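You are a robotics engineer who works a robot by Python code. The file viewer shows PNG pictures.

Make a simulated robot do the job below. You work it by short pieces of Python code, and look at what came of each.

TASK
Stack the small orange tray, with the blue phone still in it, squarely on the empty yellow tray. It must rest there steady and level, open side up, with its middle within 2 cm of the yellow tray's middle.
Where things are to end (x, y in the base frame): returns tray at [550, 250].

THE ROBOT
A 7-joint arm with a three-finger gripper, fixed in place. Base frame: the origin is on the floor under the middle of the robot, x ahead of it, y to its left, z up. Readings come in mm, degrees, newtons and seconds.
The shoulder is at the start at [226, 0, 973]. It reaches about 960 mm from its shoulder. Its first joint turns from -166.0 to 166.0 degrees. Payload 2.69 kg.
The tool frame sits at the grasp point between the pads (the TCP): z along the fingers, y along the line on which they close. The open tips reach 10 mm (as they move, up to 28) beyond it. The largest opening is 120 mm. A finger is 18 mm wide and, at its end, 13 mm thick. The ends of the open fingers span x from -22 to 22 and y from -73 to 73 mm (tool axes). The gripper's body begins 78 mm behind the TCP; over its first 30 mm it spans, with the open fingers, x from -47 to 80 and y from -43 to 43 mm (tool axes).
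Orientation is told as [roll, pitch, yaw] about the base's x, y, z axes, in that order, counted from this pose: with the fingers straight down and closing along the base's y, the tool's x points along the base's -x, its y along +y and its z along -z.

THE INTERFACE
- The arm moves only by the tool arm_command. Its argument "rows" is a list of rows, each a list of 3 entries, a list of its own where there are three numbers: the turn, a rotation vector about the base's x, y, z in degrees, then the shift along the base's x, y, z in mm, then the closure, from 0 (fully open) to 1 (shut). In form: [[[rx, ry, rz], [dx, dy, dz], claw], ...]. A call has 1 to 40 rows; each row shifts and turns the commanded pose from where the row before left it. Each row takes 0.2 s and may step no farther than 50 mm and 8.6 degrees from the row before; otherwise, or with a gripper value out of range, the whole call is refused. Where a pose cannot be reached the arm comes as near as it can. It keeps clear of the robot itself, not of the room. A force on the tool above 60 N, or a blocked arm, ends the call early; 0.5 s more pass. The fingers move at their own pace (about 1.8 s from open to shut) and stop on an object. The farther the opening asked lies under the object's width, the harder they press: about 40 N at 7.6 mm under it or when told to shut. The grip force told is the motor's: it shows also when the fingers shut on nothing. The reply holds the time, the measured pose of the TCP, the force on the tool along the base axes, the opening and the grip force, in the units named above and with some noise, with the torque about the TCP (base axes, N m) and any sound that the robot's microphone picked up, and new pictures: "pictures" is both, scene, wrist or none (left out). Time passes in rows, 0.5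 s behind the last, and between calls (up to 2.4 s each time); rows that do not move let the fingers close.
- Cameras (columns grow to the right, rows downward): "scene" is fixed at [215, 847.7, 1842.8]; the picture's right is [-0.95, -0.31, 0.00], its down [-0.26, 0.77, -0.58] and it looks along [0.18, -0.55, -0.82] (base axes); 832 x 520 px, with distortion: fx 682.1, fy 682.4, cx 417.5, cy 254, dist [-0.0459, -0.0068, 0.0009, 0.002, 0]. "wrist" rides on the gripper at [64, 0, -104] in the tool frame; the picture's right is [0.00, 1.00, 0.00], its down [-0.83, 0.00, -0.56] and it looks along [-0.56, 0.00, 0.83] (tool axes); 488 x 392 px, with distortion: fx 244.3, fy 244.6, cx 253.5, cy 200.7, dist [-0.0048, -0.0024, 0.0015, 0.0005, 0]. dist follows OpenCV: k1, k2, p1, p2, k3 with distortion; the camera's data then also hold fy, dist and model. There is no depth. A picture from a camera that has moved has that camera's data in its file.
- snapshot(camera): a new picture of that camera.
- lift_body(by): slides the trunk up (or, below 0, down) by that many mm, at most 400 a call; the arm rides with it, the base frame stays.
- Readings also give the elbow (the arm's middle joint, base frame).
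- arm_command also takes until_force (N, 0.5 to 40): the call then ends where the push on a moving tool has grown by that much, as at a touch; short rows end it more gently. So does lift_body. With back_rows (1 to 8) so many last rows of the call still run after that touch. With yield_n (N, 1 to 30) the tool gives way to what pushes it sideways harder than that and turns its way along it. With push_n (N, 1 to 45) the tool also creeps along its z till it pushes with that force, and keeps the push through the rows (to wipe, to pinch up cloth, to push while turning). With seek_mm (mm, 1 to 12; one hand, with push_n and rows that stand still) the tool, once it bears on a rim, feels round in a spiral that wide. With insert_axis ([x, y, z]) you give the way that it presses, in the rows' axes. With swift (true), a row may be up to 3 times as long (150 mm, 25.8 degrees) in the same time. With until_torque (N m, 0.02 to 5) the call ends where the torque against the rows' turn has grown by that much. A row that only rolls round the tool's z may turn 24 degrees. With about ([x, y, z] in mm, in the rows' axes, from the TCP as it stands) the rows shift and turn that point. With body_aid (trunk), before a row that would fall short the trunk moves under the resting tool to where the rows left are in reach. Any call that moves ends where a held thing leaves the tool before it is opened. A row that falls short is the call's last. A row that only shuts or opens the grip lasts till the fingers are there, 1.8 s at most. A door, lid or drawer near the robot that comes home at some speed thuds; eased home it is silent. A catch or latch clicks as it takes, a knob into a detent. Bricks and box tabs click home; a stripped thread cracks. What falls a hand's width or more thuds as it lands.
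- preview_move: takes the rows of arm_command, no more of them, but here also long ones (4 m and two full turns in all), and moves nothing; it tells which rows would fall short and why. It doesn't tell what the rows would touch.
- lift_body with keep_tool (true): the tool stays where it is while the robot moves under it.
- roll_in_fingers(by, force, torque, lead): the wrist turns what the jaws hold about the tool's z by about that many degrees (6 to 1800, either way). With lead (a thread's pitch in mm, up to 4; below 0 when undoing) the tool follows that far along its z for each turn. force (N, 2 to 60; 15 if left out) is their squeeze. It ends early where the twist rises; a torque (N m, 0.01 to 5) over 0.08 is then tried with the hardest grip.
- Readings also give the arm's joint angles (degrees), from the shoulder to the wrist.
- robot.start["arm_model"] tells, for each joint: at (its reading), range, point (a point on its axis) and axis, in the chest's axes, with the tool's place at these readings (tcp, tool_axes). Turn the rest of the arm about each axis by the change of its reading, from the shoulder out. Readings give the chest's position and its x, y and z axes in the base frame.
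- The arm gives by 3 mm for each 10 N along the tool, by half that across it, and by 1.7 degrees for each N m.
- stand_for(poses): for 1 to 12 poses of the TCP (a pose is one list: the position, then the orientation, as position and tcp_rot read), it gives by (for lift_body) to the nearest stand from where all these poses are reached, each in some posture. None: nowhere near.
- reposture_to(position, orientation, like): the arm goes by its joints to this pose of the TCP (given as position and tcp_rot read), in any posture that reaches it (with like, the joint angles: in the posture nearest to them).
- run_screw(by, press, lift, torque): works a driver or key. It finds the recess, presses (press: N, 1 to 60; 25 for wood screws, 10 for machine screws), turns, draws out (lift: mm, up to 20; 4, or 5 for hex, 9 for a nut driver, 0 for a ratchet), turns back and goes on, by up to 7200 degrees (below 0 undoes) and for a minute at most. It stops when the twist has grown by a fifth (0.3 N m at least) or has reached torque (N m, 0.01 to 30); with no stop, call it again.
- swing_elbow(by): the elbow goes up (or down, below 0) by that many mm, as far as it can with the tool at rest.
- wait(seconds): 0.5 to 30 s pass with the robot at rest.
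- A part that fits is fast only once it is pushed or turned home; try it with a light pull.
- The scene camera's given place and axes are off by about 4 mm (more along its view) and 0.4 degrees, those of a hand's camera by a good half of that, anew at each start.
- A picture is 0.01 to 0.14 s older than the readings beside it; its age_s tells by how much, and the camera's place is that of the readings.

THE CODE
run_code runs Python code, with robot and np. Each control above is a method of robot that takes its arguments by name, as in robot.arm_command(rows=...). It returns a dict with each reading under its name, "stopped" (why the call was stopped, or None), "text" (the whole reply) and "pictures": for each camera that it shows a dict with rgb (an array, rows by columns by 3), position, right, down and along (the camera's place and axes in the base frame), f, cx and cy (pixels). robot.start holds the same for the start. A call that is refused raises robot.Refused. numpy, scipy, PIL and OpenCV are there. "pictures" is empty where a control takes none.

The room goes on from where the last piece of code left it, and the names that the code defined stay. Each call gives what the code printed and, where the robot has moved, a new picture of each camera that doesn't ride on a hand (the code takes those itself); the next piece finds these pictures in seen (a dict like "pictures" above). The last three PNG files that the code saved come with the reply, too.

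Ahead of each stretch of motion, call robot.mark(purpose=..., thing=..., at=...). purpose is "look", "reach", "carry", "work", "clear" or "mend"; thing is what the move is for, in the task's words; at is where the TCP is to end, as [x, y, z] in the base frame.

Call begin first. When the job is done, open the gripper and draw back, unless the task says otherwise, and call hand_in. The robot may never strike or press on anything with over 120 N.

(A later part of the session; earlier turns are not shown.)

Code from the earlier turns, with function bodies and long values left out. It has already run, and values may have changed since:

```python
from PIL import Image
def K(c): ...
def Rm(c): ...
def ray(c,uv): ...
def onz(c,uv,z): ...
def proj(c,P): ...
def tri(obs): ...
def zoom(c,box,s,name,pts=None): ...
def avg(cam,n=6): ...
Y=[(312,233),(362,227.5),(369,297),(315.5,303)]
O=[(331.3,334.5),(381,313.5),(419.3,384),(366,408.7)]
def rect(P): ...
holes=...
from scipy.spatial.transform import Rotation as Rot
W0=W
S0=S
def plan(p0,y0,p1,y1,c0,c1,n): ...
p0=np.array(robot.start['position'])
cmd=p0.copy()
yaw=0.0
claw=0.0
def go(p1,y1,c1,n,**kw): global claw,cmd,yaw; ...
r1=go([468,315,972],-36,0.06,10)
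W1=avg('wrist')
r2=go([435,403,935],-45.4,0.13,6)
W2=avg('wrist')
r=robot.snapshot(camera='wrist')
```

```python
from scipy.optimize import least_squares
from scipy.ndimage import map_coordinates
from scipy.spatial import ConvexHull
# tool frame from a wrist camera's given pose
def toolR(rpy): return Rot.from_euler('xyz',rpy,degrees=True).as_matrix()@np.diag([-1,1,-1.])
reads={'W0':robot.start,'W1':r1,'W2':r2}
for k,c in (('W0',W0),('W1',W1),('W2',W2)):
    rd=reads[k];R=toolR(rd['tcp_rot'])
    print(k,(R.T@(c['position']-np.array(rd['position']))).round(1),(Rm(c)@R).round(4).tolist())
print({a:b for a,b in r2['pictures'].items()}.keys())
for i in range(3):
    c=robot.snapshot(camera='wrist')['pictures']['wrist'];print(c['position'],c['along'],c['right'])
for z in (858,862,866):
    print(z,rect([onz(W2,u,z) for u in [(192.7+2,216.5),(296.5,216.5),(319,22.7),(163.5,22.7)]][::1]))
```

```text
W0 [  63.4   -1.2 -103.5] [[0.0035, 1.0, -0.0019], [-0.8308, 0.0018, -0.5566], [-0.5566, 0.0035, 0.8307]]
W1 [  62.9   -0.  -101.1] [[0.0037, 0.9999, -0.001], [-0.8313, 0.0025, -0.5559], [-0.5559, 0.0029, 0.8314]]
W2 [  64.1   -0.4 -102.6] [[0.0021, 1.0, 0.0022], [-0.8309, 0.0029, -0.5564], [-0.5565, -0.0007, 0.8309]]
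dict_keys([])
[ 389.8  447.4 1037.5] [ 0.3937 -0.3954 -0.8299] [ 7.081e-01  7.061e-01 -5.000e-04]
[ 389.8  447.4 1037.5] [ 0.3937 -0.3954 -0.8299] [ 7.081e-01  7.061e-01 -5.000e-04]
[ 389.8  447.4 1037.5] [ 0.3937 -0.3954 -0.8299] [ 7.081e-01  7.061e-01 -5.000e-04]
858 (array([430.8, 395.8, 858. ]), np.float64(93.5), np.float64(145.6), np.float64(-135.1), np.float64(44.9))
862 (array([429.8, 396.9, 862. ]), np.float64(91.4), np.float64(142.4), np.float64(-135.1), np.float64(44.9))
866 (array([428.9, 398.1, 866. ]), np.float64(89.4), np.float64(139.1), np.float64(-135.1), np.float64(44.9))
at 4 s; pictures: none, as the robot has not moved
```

```python
views={'S0':S0,'W0':W0,'W1':W1,'W2':W2}
MR=Rm(W0)@toolR(robot.start['tcp_rot'])  # cam axes in tool frame (nominal)
MR=np.array([[0,1,0],[-0.8309,0,-0.5564],[-0.5564,0,0.8309]]); 
u_,s_,v_=np.linalg.svd(MR);MR=u_@v_
MP=np.array([64,0,-104.])
def orth(R): u,s,v=np.linalg.svd(R); return u@v
def pj(c,R,o,P):
    q=(np.atleast_2d(P)-o)@R.T; x=q[:,0]/q[:,2]; y=q[:,1]/q[:,2]; k1,k2,p1,p2,k3=c['dist']; rr=x*x+y*y; f=1+k1*rr+k2*rr*rr
    return np.c_[c['f']*(x*f+2*p1*x*y+p2*(rr+2*x*x))+c['cx'], c['fy']*(y*f+p1*(rr+2*y*y)+2*p2*x*y)+c['cy']]
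def rv(v): return Rot.from_rotvec(np.radians(v)).as_matrix()
P={'sc':np.zeros(6),'wm':np.zeros(6),'grid':np.array([605.5,317.5,45.,100.7,843.,14.]),
   'Y':np.array([554.,249.,25.8,90.5,148.,862.,8.]),'O':np.array([432.,400.,44.8,90.5,141.,862.,8.]),
   'fin':np.array([10.,15.,0,0]),'W0':np.zeros(6),'W1':np.zeros(6),'W2':np.zeros(6)}
def campose(P,k):
    c=views[k];R=orth(Rm(c));o=np.array(c['position'],float)
    if k[0]=='S': d=P['sc']; return rv(d[3:])@R, o+R.T@d[:3]
    d=P['wm']; e=P[k]
    return rv(d[3:])@R@rv(e[3:]).T, o+R.T@d[:3]+e[:3]
def hole(P,i,j):
    g=P['grid'];a=np.radians(g[2]);return np.array([g[0]+g[3]*(i*np.cos(a)-j*np.sin(a)),g[1]+g[3]*(i*np.sin(a)+j*np.cos(a)),g[4]])
# hole centres read off the pictures
def idx(k,uv):
    p=onz(views[k],uv,843);g=P['grid'];a=np.radians(g[2]);d=p[:2]-g[:2]
    return (d[0]*np.cos(a)+d[1]*np.sin(a))/g[3],(-d[0]*np.sin(a)+d[1]*np.cos(a))/g[3]
H={'S0':holes+[(170,292),(155,250),(141,212),(100,270),(90,231),(140,416),(157,475),(64,387),(75,444),(125,363),(35,250),(331,229),(376,316)],
   'W0':[(278,195),(340,145.5),(457,146.5),(321,235),(339,315),(385,293)],
   'W1':[(247.5,114.5),(353,131.5),(450,148.5),(320,215.5),(297.5,272),(219.5,307.5)],
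   'W2':[(325,106),(458.5,106.5),(308,213.5),(205,213.5),(297.5,280.5)]}
HI={k:[tuple(int(round(t)) for t in idx(k,u)) for u in v] for k,v in H.items()}
for k in H: print(k,[tuple(np.round(idx(k,u),2).tolist()) for u in H[k]])
```

```text
S0 [(-1.01, -2.02), (0.0, -0.01), (0.0, 1.0), (0.0, 1.99), (0.01, 3.02), (-0.99, 3.01), (1.02, 0.98), (2.01, 1.0), (-0.01, -1.02), (-0.99, 4.02), (2.0, 1.98), (0.99, 2.0), (2.0, -1.03), (2.02, -2.04), (2.04, -3.04), (3.02, -2.06), (3.01, -3.03), (3.02, 0.98), (3.02, 2.0), (4.01, -0.04), (4.03, 0.99), (3.02, -0.03), (4.02, -3.05), (-1.02, -1.04), (-0.99, 1.0)]
W0 [(-1.01, -2.01), (-1.01, -1.01), (0.0, 0.0), (0.0, -2.03), (2.02, -3.05), (2.02, -2.03)]
W1 [(-1.06, 0.99), (-0.05, 0.99), (0.95, 0.99), (-0.05, -0.02), (-0.06, -1.02), (-1.07, -2.05)]
W2 [(-0.06, 1.99), (0.95, 1.99), (-0.07, 0.98), (-1.08, 0.98), (-0.07, -0.04)]
at 4 s; pictures: none, as the robot has not moved
```

```python
def rrect(T,z,n=14,inset=0.0):
    cx,cy,a,w,l,_,r=T[:7];w=w-2*inset;l=l-2*inset;r=max(r-inset,1)
    pts=[];nr=[];side=[]
    t=np.linspace(-1,1,n)
    for s,(nx,ny) in enumerate([(1,0),(0,1),(-1,0),(0,-1)]):
        for k in t:
            pts.append((nx*w/2+abs(ny)*k*(w/2-11),ny*l/2+abs(nx)*k*(l/2-11)));nr.append((nx,ny));side.append(s)
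    a=np.radians(a);R=np.array([[np.cos(a),-np.sin(a)],[np.sin(a),np.cos(a)]])
    p=np.array(pts)@R.T+[cx,cy];nr=np.array(nr)@R.T
    return np.c_[p,np.full(len(p),z)],np.c_[nr,np.zeros(len(p))],np.array(side)
def outline(T,z):
    cx,cy,a,w,l,_,r=T[:7];pts=[]
    for q,(sx,sy) in enumerate([(1,1),(-1,1),(-1,-1),(1,-1)]):
        for t in np.linspace(0,90,6)+90*q: pts.append((sx*(w/2-r)+r*np.cos(np.radians(t)),sy*(l/2-r)+r*np.sin(np.radians(t))))
    a=np.radians(a);R=np.array([[np.cos(a),-np.sin(a)],[np.sin(a),np.cos(a)]]);p=np.array(pts)@R.T+[cx,cy]
    return np.c_[p,np.full(len(p),z)]
def curve(P,k,name):
    R,o=campose(P,k)
    if name in('Y','O'):
        T=P[name];p,n,s=rrect(T,T[5]);facing=np.einsum('ij,ij->i',o-p,n)>0
        p[facing,2]=P['grid'][4]+1.0
        p[~facing,2]-=0.5
        t=np.c_[-n[:,1],n[:,0],n[:,2]]
        return p,n,t
    c=hole(P,*name);a=np.linspace(0,2*np.pi,16,endpoint=False);n=np.c_[np.cos(a),np.sin(a),0*a]
    return c+n*P['grid'][5],n,np.c_[-n[:,1],n[:,0],n[:,2]]
def chan(k,name):
    im=views[k]['rgb'].astype(float)
    if name=='Y': return (im[...,0]+im[...,1])/2-im[...,2]
    if name=='O': return im[...,0]-im[...,2]
    return -(im[...,2]-0.6*im[...,0])
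def measure(P,k,name,rng):
    c=views[k];R,o=campose(P,k);p,n,t=curve(P,k,name)
    u=pj(c,R,o,p);tu=pj(c,R,o,p+t*.5)-u;nu=np.c_[tu[:,1],-tu[:,0]];nu/=np.linalg.norm(nu,axis=1)[:,None]
    sg=np.sign(np.einsum('ij,ij->i',pj(c,R,o,p+n*.5)-u,nu));nu*=sg[:,None]
    ch=chan(k,name);s=np.arange(-rng-1,rng+1.01,.25);out=[]
    h,w=ch.shape
    for i in range(len(p)):
        if not(4<u[i,0]<w-5 and 4<u[i,1]<h-5):continue
        if k[0]=='W' and u[i,1]>318:continue
        tt=np.array([-nu[i,1],nu[i,0]])
        v=np.mean([map_coordinates(ch,(u[i]+q*tt+s[:,None]*nu[i]).T[::-1],order=1,mode='nearest') for q in((-1,0,1) if name in('Y','O') else (0,))],0)
        g=v[:-8]-v[8:];sg_=s[4:-4];j=int(np.argmax(g))
        if j in(0,len(g)-1) or g[j]<(20 if name in('Y','O') else 10):continue
        if name not in('Y','O') and (v[j]<-25):continue
        m=(abs(sg_-sg_[j])<1.6)&(g>g[j]*.5);d=np.sum(sg_[m]*(g[m]-g[j]*.5))/np.sum(g[m]-g[j]*.5)
        out.append((i,*(u[i]+d*nu[i]),*nu[i]))
    return np.array(out)
keys=list(P)
def pack(P): return np.concatenate([P[k] for k in keys])
def unpack(x):
    Q={};i=0
    for k in keys: n=len(P[k]);Q[k]=x[i:i+n];i+=n
    return Q
# finger pad tip corners: view,(x,y),index of z, pixel
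FIN=[('W0',(9,-60),0,(129.3,169.7)),('W0',(-9,-60),0,(138.6,199)),('W0',(22,60),0,(368.7,146.5)),('W0',(4,60),0,(359.6,179)),('W0',(-4,60),0,(356.3,192)),('W0',(-22,60),0,(348.6,218)),
     ('W2',(9,-52.3),1,(148.5,163.8)),('W2',(-9,-52.3),1,(156,192.3)),('W2',(22,52.3),1,(349.3,141.5)),('W2',(4,52.3),1,(342,174)),('W2',(-4,52.3),1,(338.7,186.8)),('W2',(-22,52.3),1,(333.2,212.5))]
def finres(Q):
    d=Q['wm'];R=rv(d[3:])@MR;o=MP+MR.T@d[:3];res=[]
    for k,(x,y),iz,uv in FIN:
        xx=x-np.sign(x-(0 if y<0 else np.sign(x)*13))*Q['fin'][2]
        res+=list(pj(W0,R,o,[xx,y+np.sign(y)*Q['fin'][3],Q['fin'][iz]])[0]-uv)
    return np.array(res)
def priors(Q):
    r=[Q['sc']/[3,3,6,.35,.35,.35],Q['wm']/[2,2,3,.2,.2,.2],[(Q['Y'][6]-8),(Q['O'][6]-8),Q['fin'][2]/.7,Q['fin'][3]/.7,(Q['fin'][0]-10)/.7]]
    for k in views:
        if k[0]=='W': r.append(Q[k]/[.6,.6,.8,.1,.1,.1])
    return np.concatenate(r)
def res0(x):
    Q=unpack(x);r=[priors(Q),finres(Q)/.8]
    for k in H:
        R,o=campose(Q,k);r.append((pj(views[k],R,o,np.array([hole(Q,*ij) for ij in HI[k]]))-np.array(H[k])).ravel()/1.0)
    for nm,L in(('Y',Y),('O',O)):
        pass
    r.append((Q['Y']-P['Y'])/5);r.append((Q['O']-P['O'])/5);r.append([Q['grid'][5]-14])
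    return np.concatenate(r)
s=least_squares(res0,pack(P),loss='soft_l1');P=unpack(s.x)
np.set_printoptions(precision=2,suppress=True,linewidth=150)
for k in P: print(k,P[k])
print(finres(P))
def onz2(P,k,uv,z):
    R,o=campose(P,k);c=dict(views[k]);c['right'],c['down'],c['along']=R;c['position']=o;return onz(c,uv,z)
print(rect([onz2(P,'S0',u,862) for u in Y]),rect([onz2(P,'S0',u,862) for u in O]))
print(rect([onz2(P,'W2',u,862) for u in [(194.7,216.5),(296.5,216.5),(319,22.7),(163.5,22.7)]]))
```

```text
sc [ 0.11 -0.53  6.81  0.01 -0.13  0.26]
wm [ 3.84 -1.74 -0.57 -0.05 -0.08  0.21]
grid [600.83 317.5   45.05 100.2  846.38  14.  ]
Y [554.  249.   25.8  90.5 148.  862.    8. ]
O [432.  400.   44.8  90.5 141.  862.    8. ]
fin [ 9.9  15.87 -0.05  0.  ]
W0 [ 0.02 -0.13 -0.19 -0.02  0.01  0.  ]
W1 [-0.11  0.06  0.33  0.01 -0.01 -0.01]
W2 [ 0.07  0.11 -0.07  0.01 -0.01  0.  ]
[ 0.23 -0.18 -0.1  -0.13  0.12 -0.19  0.15  0.08 -0.08 -0.16  0.32  0.16  0.06  0.73 -0.13  0.91 -0.26  0.35 -0.22 -0.25  0.24 -0.59 -0.15 -0.46]
(array([552.3, 249. , 862. ]), np.float64(89.9), np.float64(147.8), np.float64(26.3), np.float64(25.7)) (array([431.7, 400.8, 862. ]), np.float64(89.6), np.float64(140.8), np.float64(45.1), np.float64(44.7))
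(array([431.2, 401.4, 862. ]), np.float64(91.1), np.float64(141.8), np.float64(-134.9), np.float64(45.2))
at 4 s; pictures: none, as the robot has not moved
```

```python
P['Y'][:3]=[552,249,26];P['O'][:3]=[431.4,401,45];P['Y'][5]=863;P['O'][5]=863
use={'S0':['Y','O'],'W0':['Y'],'W1':['Y','O'],'W2':['Y','O']}
def fit(P,rng):
    M=[]
    for k in views:
        for nm in use[k]+HI.get(k,[]):
            m=measure(P,k,nm,rng if k[0]=='W' else min(rng,2))
            if len(m):M.append((k,nm,m))
    def res(x,sep=False):
        Q=unpack(x);r=[priors(Q),finres(Q)/.5];D=[]
        for k,nm,m in M:
            R,o=campose(Q,k);p,n,t=curve(Q,k,nm);u=pj(views[k],R,o,p[m[:,0].astype(int)])
            e=np.einsum('ij,ij->i',u-m[:,1:3],m[:,3:5]);D.append((k,nm,e,m[:,0]));r.append(e/(.6 if nm in('Y','O') else .8))
        return D if sep else np.concatenate(r)
    s=least_squares(res,pack(P),loss='cauchy',max_nfev=25)
    return unpack(s.x),res(s.x,True)
for rng in(3,2.5,2):
    P,D=fit(P,rng)
for k in P: print(k,P[k])
for k,nm,e,i in D:
    if nm in('Y','O'): print(k,nm,[(int((i//14==s).sum()),round(float(np.median(e[i//14==s])),2)) for s in range(4) if (i//14==s).any()])
    else: print(k,nm,len(e),round(float(np.median(abs(e))),2),end='; ')
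def over(P,k,box,s,name,extra=[]):
    R,o=campose(P,k);L=[]
    for nm in 'YO':
        L.append(pj(views[k],R,o,outline(P[nm],P[nm][5])))
    for ij in HI.get(k,[]): L.append(pj(views[k],R,o,curve(P,k,ij)[0]))
    for e in extra:L.append(pj(views[k],R,o,e))
    zoom(views[k],box,s,name,L)
over(P,'W1',(170,0,400,290),4,'a.png');over(P,'W2',(150,10,350,325),4,'b.png');over(P,'S0',(285,210,445,430),5,'c.png')
```

```text
sc [ 1.13  1.63  6.65 -0.06 -0.04  0.31]
wm [ 2.08 -2.05 -0.08  0.07 -0.72  0.08]
grid [601.49 318.51  45.22 100.25 846.62  14.1 ]
Y [552.84 251.48  25.87  88.81 147.84 864.81   8.  ]
O [431.44 402.23  45.38  90.07 139.77 863.82   8.  ]
fin [ 9.86 15.5  -0.03 -0.31]
W0 [ 0.21 -0.06  0.05 -0.29 -0.03 -0.02]
W1 [-0.71  0.21  0.71  0.   -0.04 -0.08]
W2 [ 0.16 -0.15 -0.49  0.17 -0.01  0.04]
S0 Y [(14, -0.14), (14, -0.04), (14, -0.51), (14, 0.09)]
S0 O [(14, 0.06), (14, 0.3), (14, -0.01), (14, 0.1)]
S0 (-1, -2) 14 0.16; S0 (0, 0) 7 0.28; S0 (0, 1) 8 0.25; S0 (0, 2) 4 0.27; S0 (0, 3) 7 0.22; S0 (-1, 3) 13 0.28; S0 (1, 1) 10 0.26; S0 (2, 1) 10 0.19; S0 (0, -1) 11 0.09; S0 (-1, 4) 12 0.39; S0 (2, 2) 15 0.31; S0 (1, 2) 10 0.21; S0 (2, -1) 12 0.17; S0 (2, -2) 16 0.08; S0 (2, -3) 16 0.12; S0 (3, -2) 16 0.11; S0 (3, -3) 15 0.11; S0 (3, 1) 11 0.27; S0 (3, 2) 12 0.25; S0 (4, 0) 11 0.21; S0 (4, 1) 11 0.28; S0 (3, 0) 11 0.19; S0 (4, -3) 16 0.14; S0 (-1, -1) 12 0.15; S0 (-1, 1) 14 0.34; W0 Y [(9, -0.07), (5, 0.15), (14, 0.01)]
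W0 (-1, -2) 15 0.25; W0 (-1, -1) 10 0.31; W0 (0, 0) 12 0.35; W0 (0, -2) 14 0.41; W0 (2, -3) 15 0.34; W0 (2, -2) 16 0.46; W1 Y [(14, 0.08), (14, -0.08), (14, 0.26), (14, -0.19)]
W1 O [(8, -0.11), (7, -0.19), (14, -0.02)]
W1 (-1, 1) 10 0.7; W1 (0, 1) 11 0.48; W1 (1, 1) 13 0.16; W1 (0, 0) 12 0.18; W1 (0, -1) 16 0.23; W1 (-1, -2) 16 0.19; W2 Y [(9, 0.08), (14, 0.16), (14, -0.02)]
W2 O [(14, 0.01), (14, -0.09), (14, 0.09), (14, -0.06)]
W2 (0, 2) 11 0.22; W2 (1, 2) 12 0.13; W2 (0, 1) 11 0.33; W2 (-1, 1) 9 0.37; W2 (0, 0) 16 0.23;
at 4 s; pictures: a.png, b.png, c.png
```

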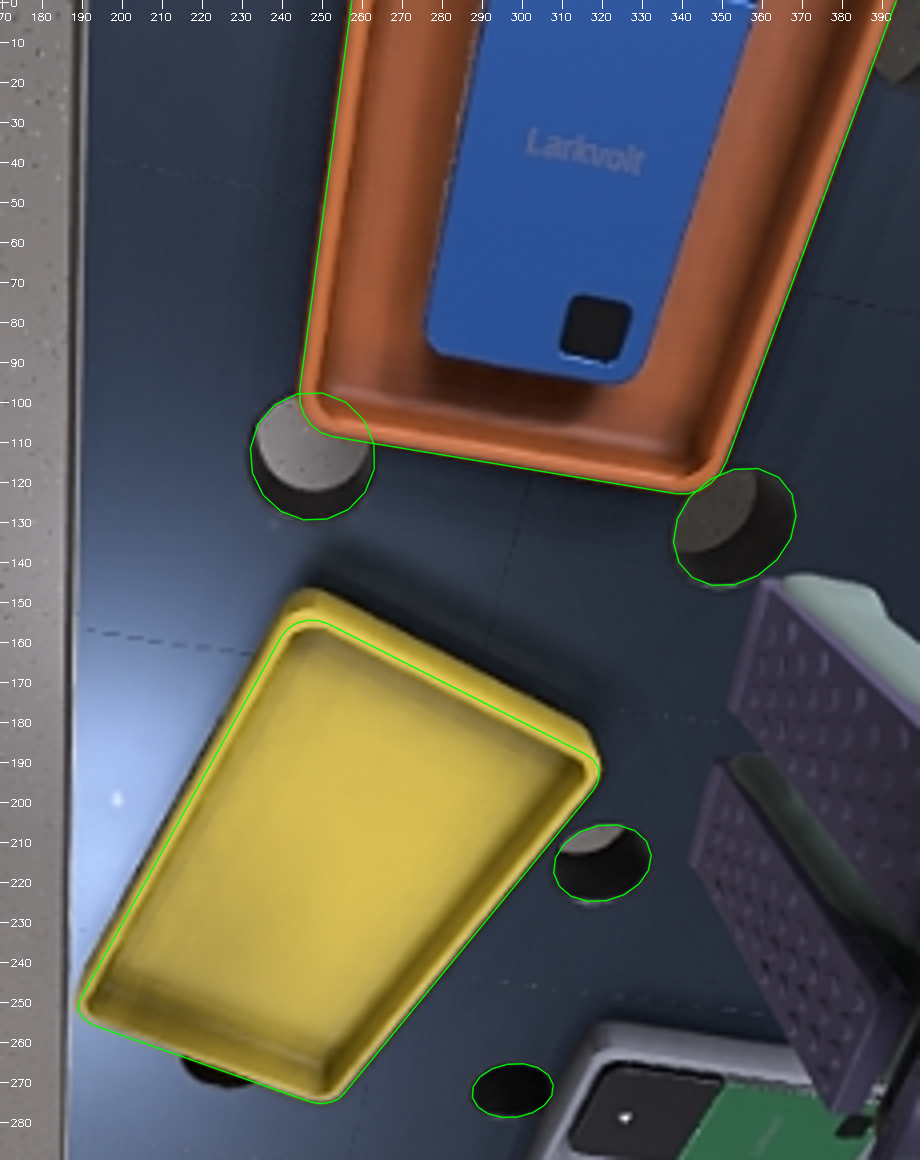

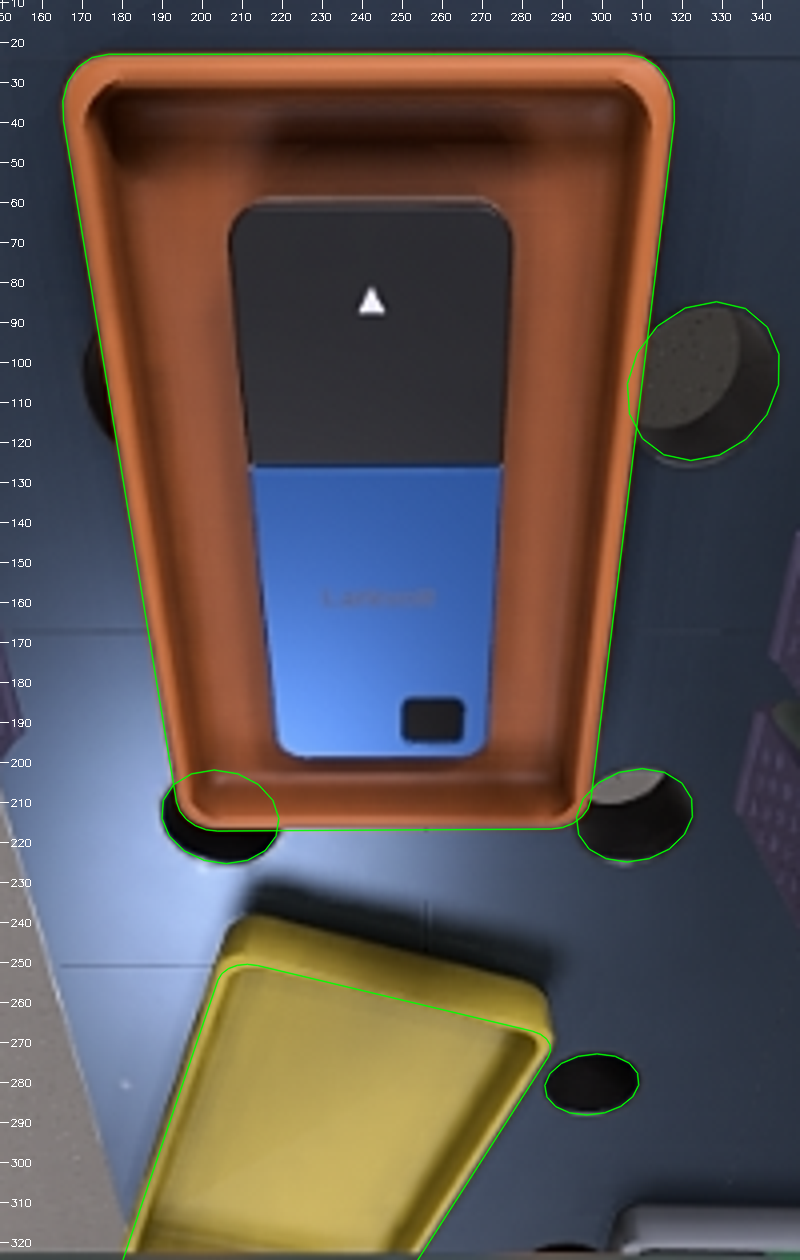

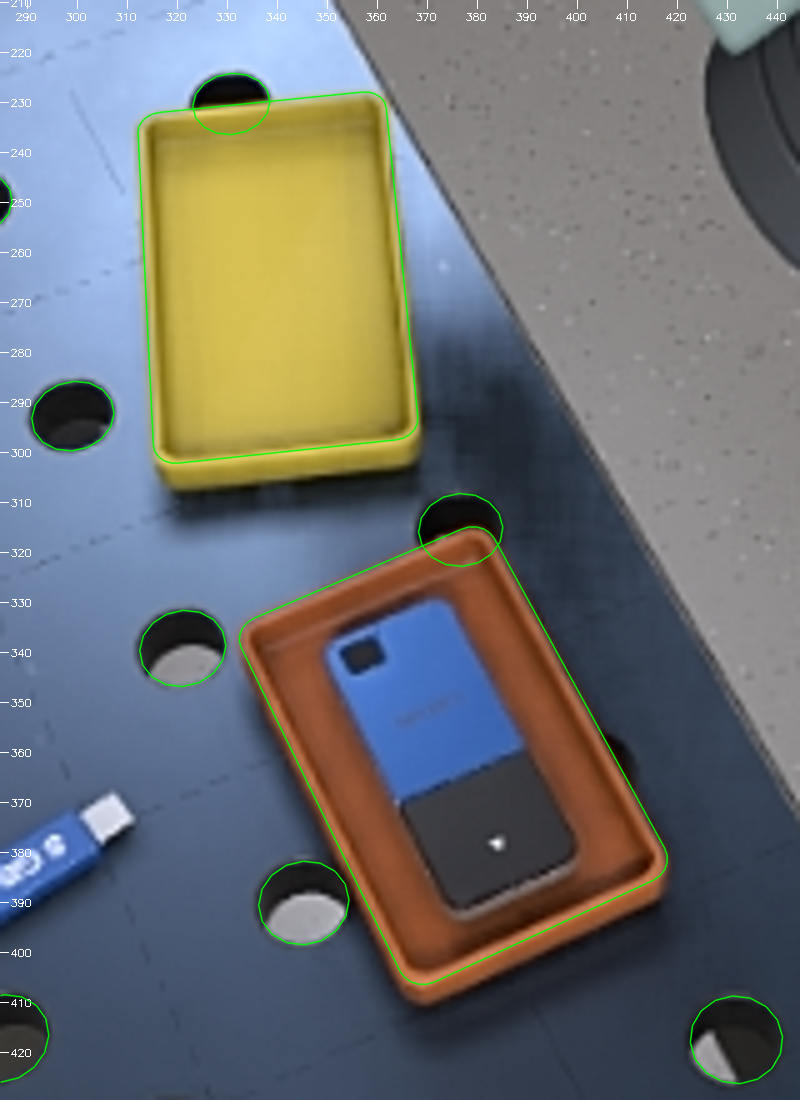

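```python
rw=robot.wait(seconds=0.5);print(rw['text'])
c=robot.snapshot(camera='wrist')['pictures']['wrist']
def tcp_from(c):
    Rt=orth(Rm(c)).T@MR   # tool axes as columns
    pos=np.array(c['position'])-Rt@MP
    return pos,Rot.from_matrix(Rt@np.diag([-1,1,-1.])).as_euler('xyz',degrees=True)
for k in (W0,W1,W2,c): print(tcp_from(k))
```

```text
t: 4.8
position: [435.5, 402.0, 935.1]
tcp_rot: [0.1, 0.0, -45.2]
ft_force: [0.1, -0.7, -0.3]
mean force: [0.25, 0.33, 0.12]
wrist_torque: [0.02, 0.01, 0.01]
width: 104.8
gripper_force: 0.1
joint angles: [-118.0, 106.0, 72.3, 104.8, -110.5, -102.2, 53.8]
elbow: [94.3, 318.0, 1081.0]
trunk travel left (down, up): [-550.0, 63.0]
chest position: [126.4, -0.9, 971.7]
chest axes: [[1.0, 0.0, 0.0], [0.0, 1.0, 0.0], [0.0, 0.0, 1.0]]
(array([ 559.43,   67.94, 1024.12]), array([ 0.01, -0.01,  0.2 ]))
(array([467.38, 314.16, 969.17]), array([ -0.24,  -0.06, -35.89]))
(array([435.09, 401.91, 933.62]), array([ -0.03,  -0.1 , -45.08]))
(array([435.18, 401.81, 933.67]), array([ -0.01,  -0.06, -45.06]))
at 5 s; pictures: scene
```

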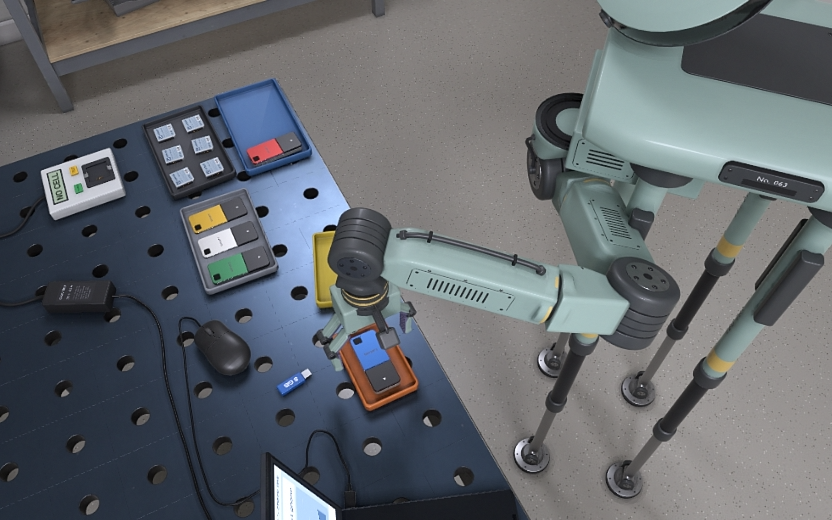

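```python
robot.mark(purpose='reach',thing='small orange tray',at=[431,403,872])
r3=go([431.2,403.0,872],-45.0,0.16,6)
W3=avg('wrist');print(tcp_from(W3))
Image.fromarray(W3['rgb']).resize((488*2,392*2),Image.LANCZOS).save('wrist.png')
```

```text
t: 6.6
position: [431.5, 403.6, 870.8]
tcp_rot: [-0.1, -0.2, -44.9]
ft_force: [0.1, 0.1, 1.1]
wrist_torque: [0.01, -0.01, 0.0]
width: 101.4
gripper_force: 0.6
joint angles: [-119.3, 100.7, 77.6, 109.8, -104.6, -97.8, 52.2]
elbow: [80.9, 325.5, 1047.2]
joints allow a turn about the tool's z of: [120.0, -30.0]
trunk travel left (down, up): [-550.0, 63.0]
chest position: [126.1, -0.6, 974.1]
chest axes: [[1.0, 0.0, 0.0], [0.0, 1.0, 0.0], [0.0, 0.0, 1.0]]
(array([431.72, 401.71, 870.43]), array([ -0.08,  -0.12, -44.48]))
at 7 s; pictures: scene, wrist.png
```

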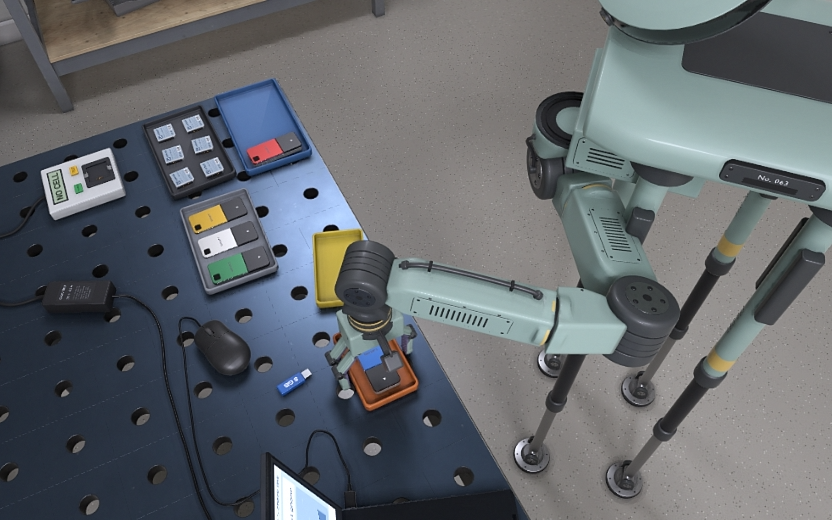

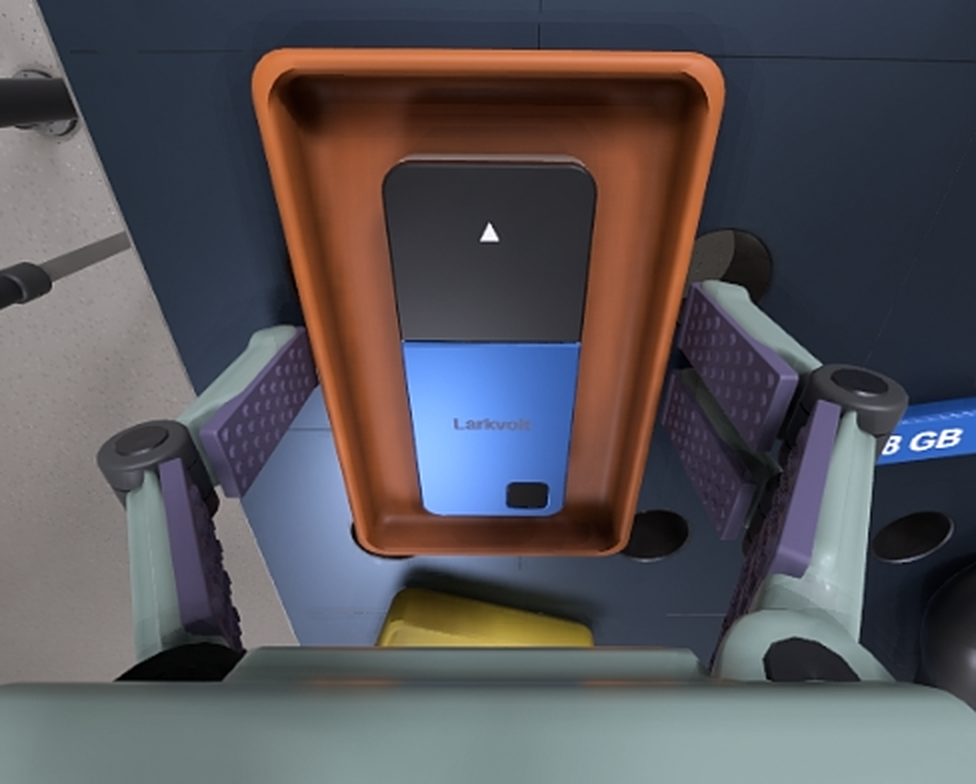

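```python
def addview(k,c,trays,hs):
    global keys
    views[k]=c;use[k]=trays;P[k]=np.zeros(6);keys=list(P);HI[k]=hs
addview('W3',W3,['O'],[(0,2),(0,1),(1,1)])
for rng in(4,3,2): P,D=fit(P,rng)
for k in P: print(k,P[k])
for k,nm,e,i in D:
    if nm in('Y','O'): print(k,nm,[(int((i//14==s).sum()),round(float(np.median(e[i//14==s])),2)) for s in range(4) if (i//14==s).any()])
def toolpose(P,k):
    R,o=campose(P,k);d=P['wm'];Rc=rv(d[3:])@MR;oc=MP+MR.T@d[:3]
    Rt=R.T@Rc; pos=o-Rt@oc
    return pos,Rt
pos,Rt=toolpose(P,'W3');print(pos,Rot.from_matrix(Rt@np.diag([-1,1,-1.])).as_euler('xyz',degrees=True),Rt.T@(np.array([*P['O'][:2],P['O'][5]])-pos))
over(P,'W3',(110,10,400,325),3,'a.png')
```

```text
sc [ 1.18  1.6   9.37 -0.08 -0.03  0.32]
wm [ 2.16 -1.95 -0.13  0.02 -0.69  0.1 ]
grid [600.88 318.34  45.23  99.96 847.58  14.03]
Y [552.48 251.5   25.88  88.58 147.42 865.69   8.  ]
O [431.35 401.84  45.42  89.56 139.42 864.96   8.  ]
fin [ 9.86 15.53 -0.02 -0.28]
W0 [ 0.12 -0.04 -0.01 -0.18 -0.04 -0.01]
W1 [-0.6   0.05  0.88 -0.03 -0.06 -0.08]
W2 [ 0.18 -0.41 -0.19  0.07 -0.04  0.04]
W3 [ 0.07  0.33 -0.12  0.06  0.04 -0.01]
S0 Y [(14, -0.12), (14, -0.05), (14, -0.51), (14, 0.09)]
S0 O [(14, 0.0), (14, 0.34), (14, -0.07), (14, 0.16)]
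W0 Y [(9, -0.07), (5, 0.17), (14, 0.01)]
W1 Y [(14, 0.09), (14, -0.1), (14, 0.28), (14, -0.17)]
W1 O [(8, -0.16), (7, -0.26), (14, -0.02)]
W2 Y [(9, 0.05), (14, 0.19), (14, -0.04)]
W2 O [(14, -0.09), (14, -0.03), (14, -0.01), (14, 0.08)]
W3 O [(14, 0.1), (14, -0.06), (14, 0.13), (14, -0.23)]
[431.71 402.15 870.23] [ -0.06  -0.05 -44.49] [ 0.05 -0.46  5.27]
at 7 s; pictures: a.png
```

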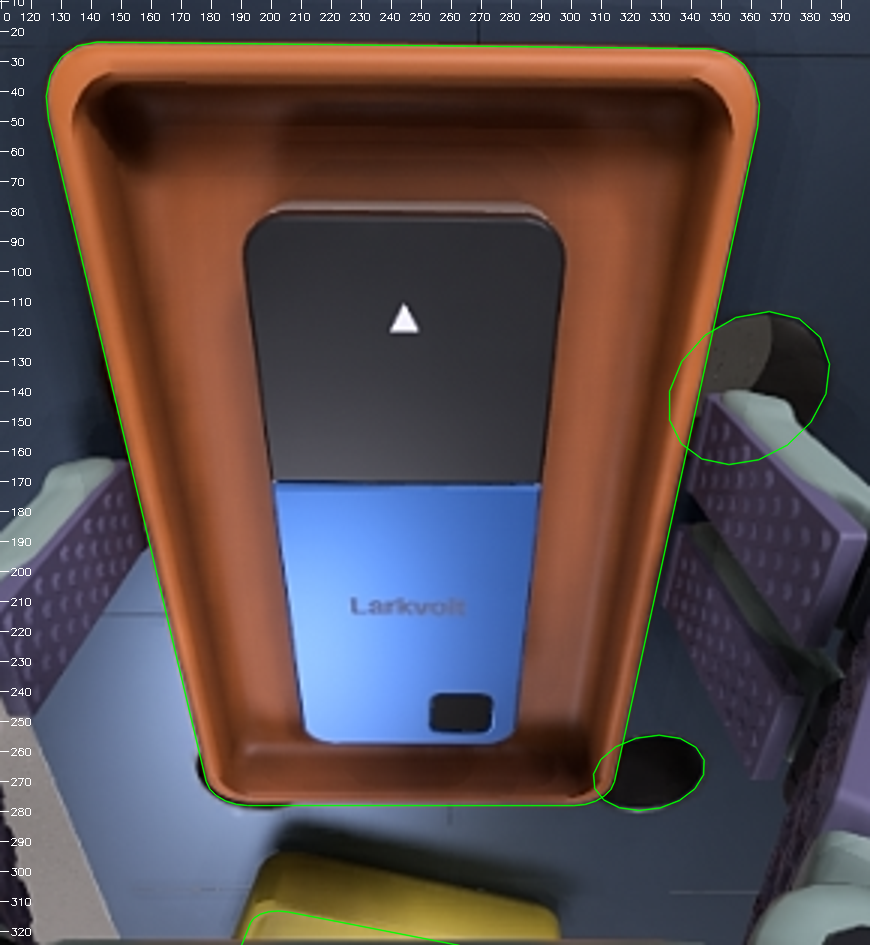

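```python
r4=robot.arm_command(rows=[[[0,0,0],[0,0,0],0.24],[[0,0,0],[0,0,0],0.31],[[0,0,0],[0,0,0],0.31]]);claw=0.31;print(r4['text'])
W4=avg('wrist');print(tcp_from(W4))
Image.fromarray(W4['rgb']).resize((488*2,392*2),Image.LANCZOS).save('wrist.png')
```

```text
t: 8.0
position: [431.3, 402.5, 871.8]
tcp_rot: [0.0, -0.1, -44.9]
ft_force: [-0.4, 0.4, 0.5]
mean force: [0.21, 0.1, 0.46]
wrist_torque: [0.0, -0.06, -0.02]
width: 89.8
gripper_force: 38.2
joint angles: [-119.5, 100.7, 77.5, 109.9, -104.6, -97.8, 52.1]
elbow: [80.9, 325.5, 1047.2]
joints allow a turn about the tool's z of: [120.0, -30.0]
trunk travel left (down, up): [-550.0, 63.0]
chest position: [126.1, -0.6, 974.1]
chest axes: [[1.0, 0.0, 0.0001], [0.0, 1.0, 0.0], [-0.0001, 0.0, 1.0]]
(array([430.51, 402.01, 870.48]), array([ -0.13,  -0.07, -44.58]))
at 8 s; pictures: scene, wrist.png
```

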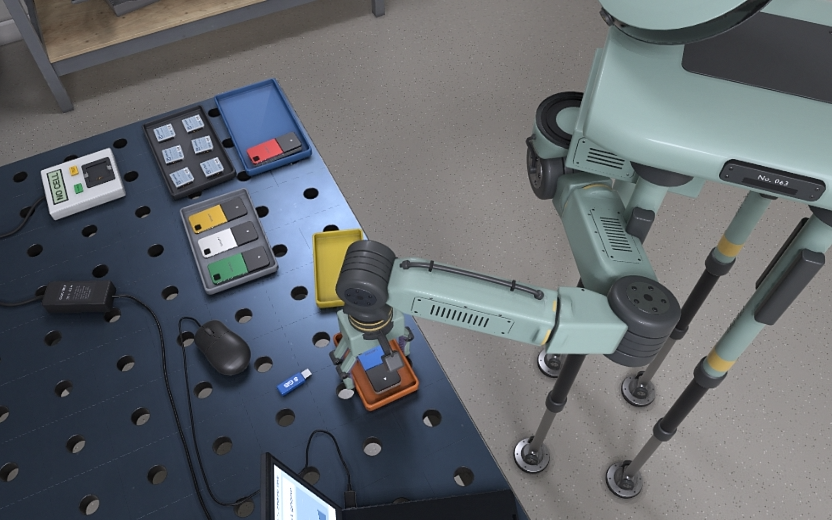

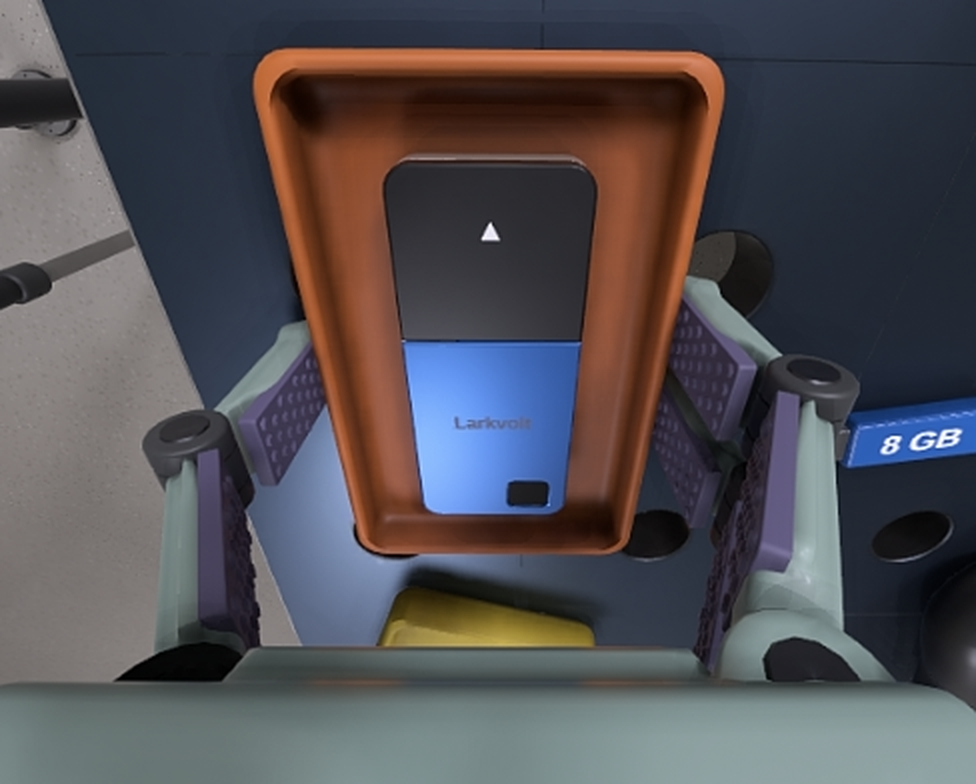

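```python
robot.mark(purpose='carry',thing='small orange tray with the blue phone',at=[552,252,890])
ss=lambda t:(lambda u:u*u*(3-2*u))(np.clip(t,0,1))
N=15;i=np.arange(N+1)
h=ss((i-2)/12.);z=872+50*ss(i/6.)-20*ss((i-9)/6.)
tgt=np.array([552.3,252.7]);ty=-64.5
xy=cmd[:2]+h[:,None]*(tgt-cmd[:2]);ya=yaw+h*(ty-yaw)
print(np.c_[xy,z,ya])
rows=[[[0,0,float(ya[k+1]-ya[k])],[*map(float,xy[k+1]-xy[k]),float(z[k+1]-z[k])],claw] for k in range(N)]
r5=robot.arm_command(rows=rows);print(r5['text']);cmd=np.array([*tgt,z[-1]]);yaw=ty
W5=avg('wrist');S5=avg('scene');print(tcp_from(W5))
Image.fromarray(W5['rgb']).resize((488*2,392*2),Image.LANCZOS).save('wrist.png')
zoom(S5,(285,200,405,330),8,'a.png')
```

```text
[[431.2  403.   872.   -45.  ]
 [431.2  403.   875.7  -45.  ]
 [431.2  403.   884.96 -45.  ]
 [433.58 400.04 897.   -45.38]
 [440.17 391.87 909.04 -46.44]
 [450.12 379.52 918.3  -48.05]
 [462.6  364.03 922.   -50.06]
 [476.75 346.46 922.   -52.34]
 [491.75 327.85 922.   -54.75]
 [506.75 309.24 922.   -57.16]
 [520.9  291.67 920.52 -59.44]
 [533.38 276.18 916.81 -61.45]
 [543.33 263.83 912.   -63.06]
 [549.92 255.66 907.19 -64.12]
 [552.3  252.7  903.48 -64.5 ]
 [552.3  252.7  902.   -64.5 ]]
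t: 10.7
position: [517.7, 294.6, 918.8]
tcp_rot: [0.1, 0.3, -59.2]
ft_force: [0.1, -0.9, 0.3]
wrist_torque: [0.02, 0.01, 0.02]
width: 83.1
gripper_force: 0.0
joint angles: [-106.0, 106.8, 72.1, 113.9, -112.5, -98.8, 46.9]
elbow: [163.5, 335.1, 1089.4]
joints allow a turn about the tool's z of: [130.0, -30.0]
trunk travel left (down, up): [-551.0, 62.0]
chest position: [126.2, 0.6, 973.7]
chest axes: [[1.0, -0.0001, -0.0005], [0.0001, 1.0, 0.0003], [0.0005, -0.0003, 1.0]]
heard: click
stopped in row 12: the held thing left the tool; the commanded pose is now the measured one
(array([517.57, 292.98, 919.96]), array([  0.01,   0.31, -58.92]))
at 11 s; pictures: scene, wrist.png, a.png
```

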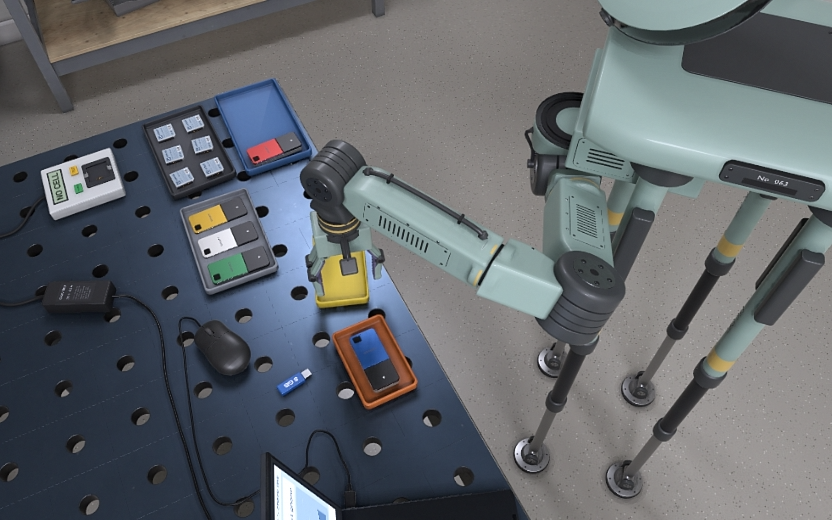

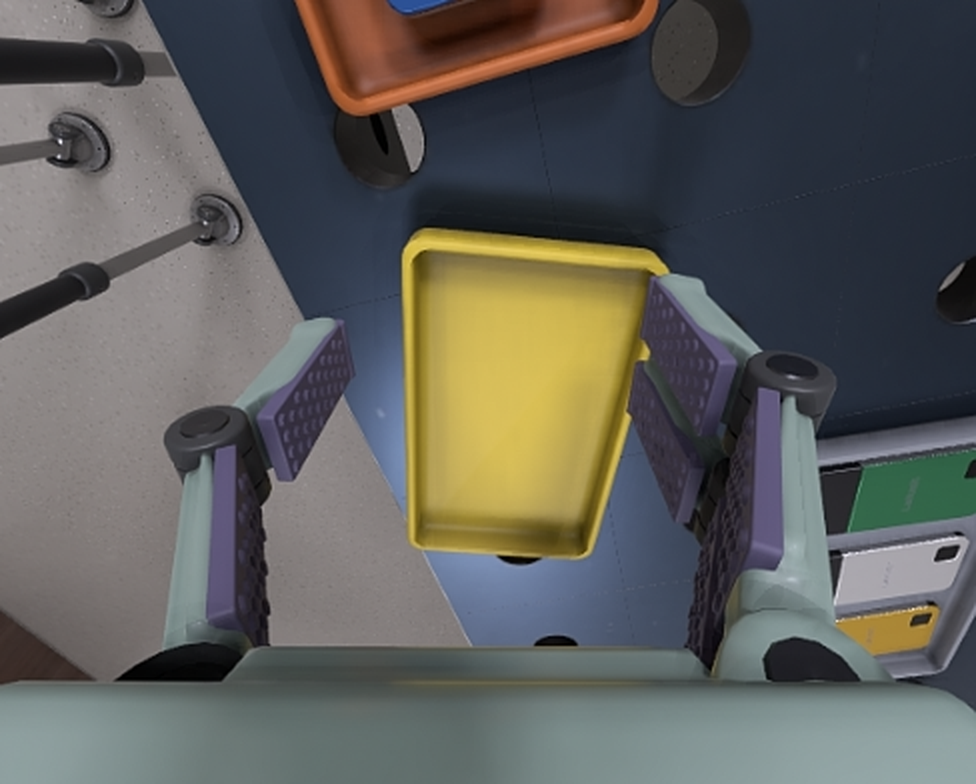

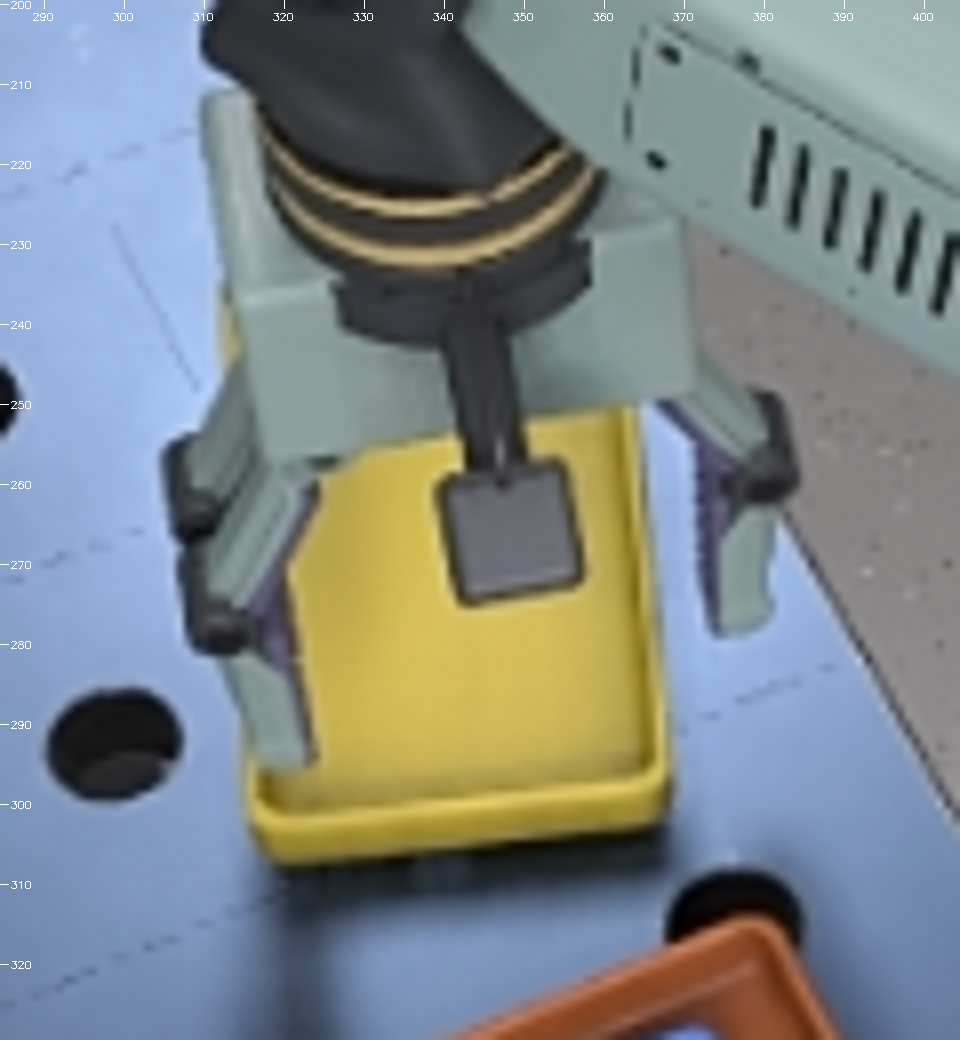

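```python
zoom(W4,(60,140,200,290),7,'a.png')
zoom(W4,(310,125,440,290),7,'b.png')
a=S0['rgb'][305:420,325:430];b=S5['rgb'][305:420,325:430]
Image.fromarray(np.hstack([a,b])).resize((210*6,115*6),Image.BICUBIC).save('c.png')
```

```text
at 11 s; pictures: a.png, b.png, c.png
```

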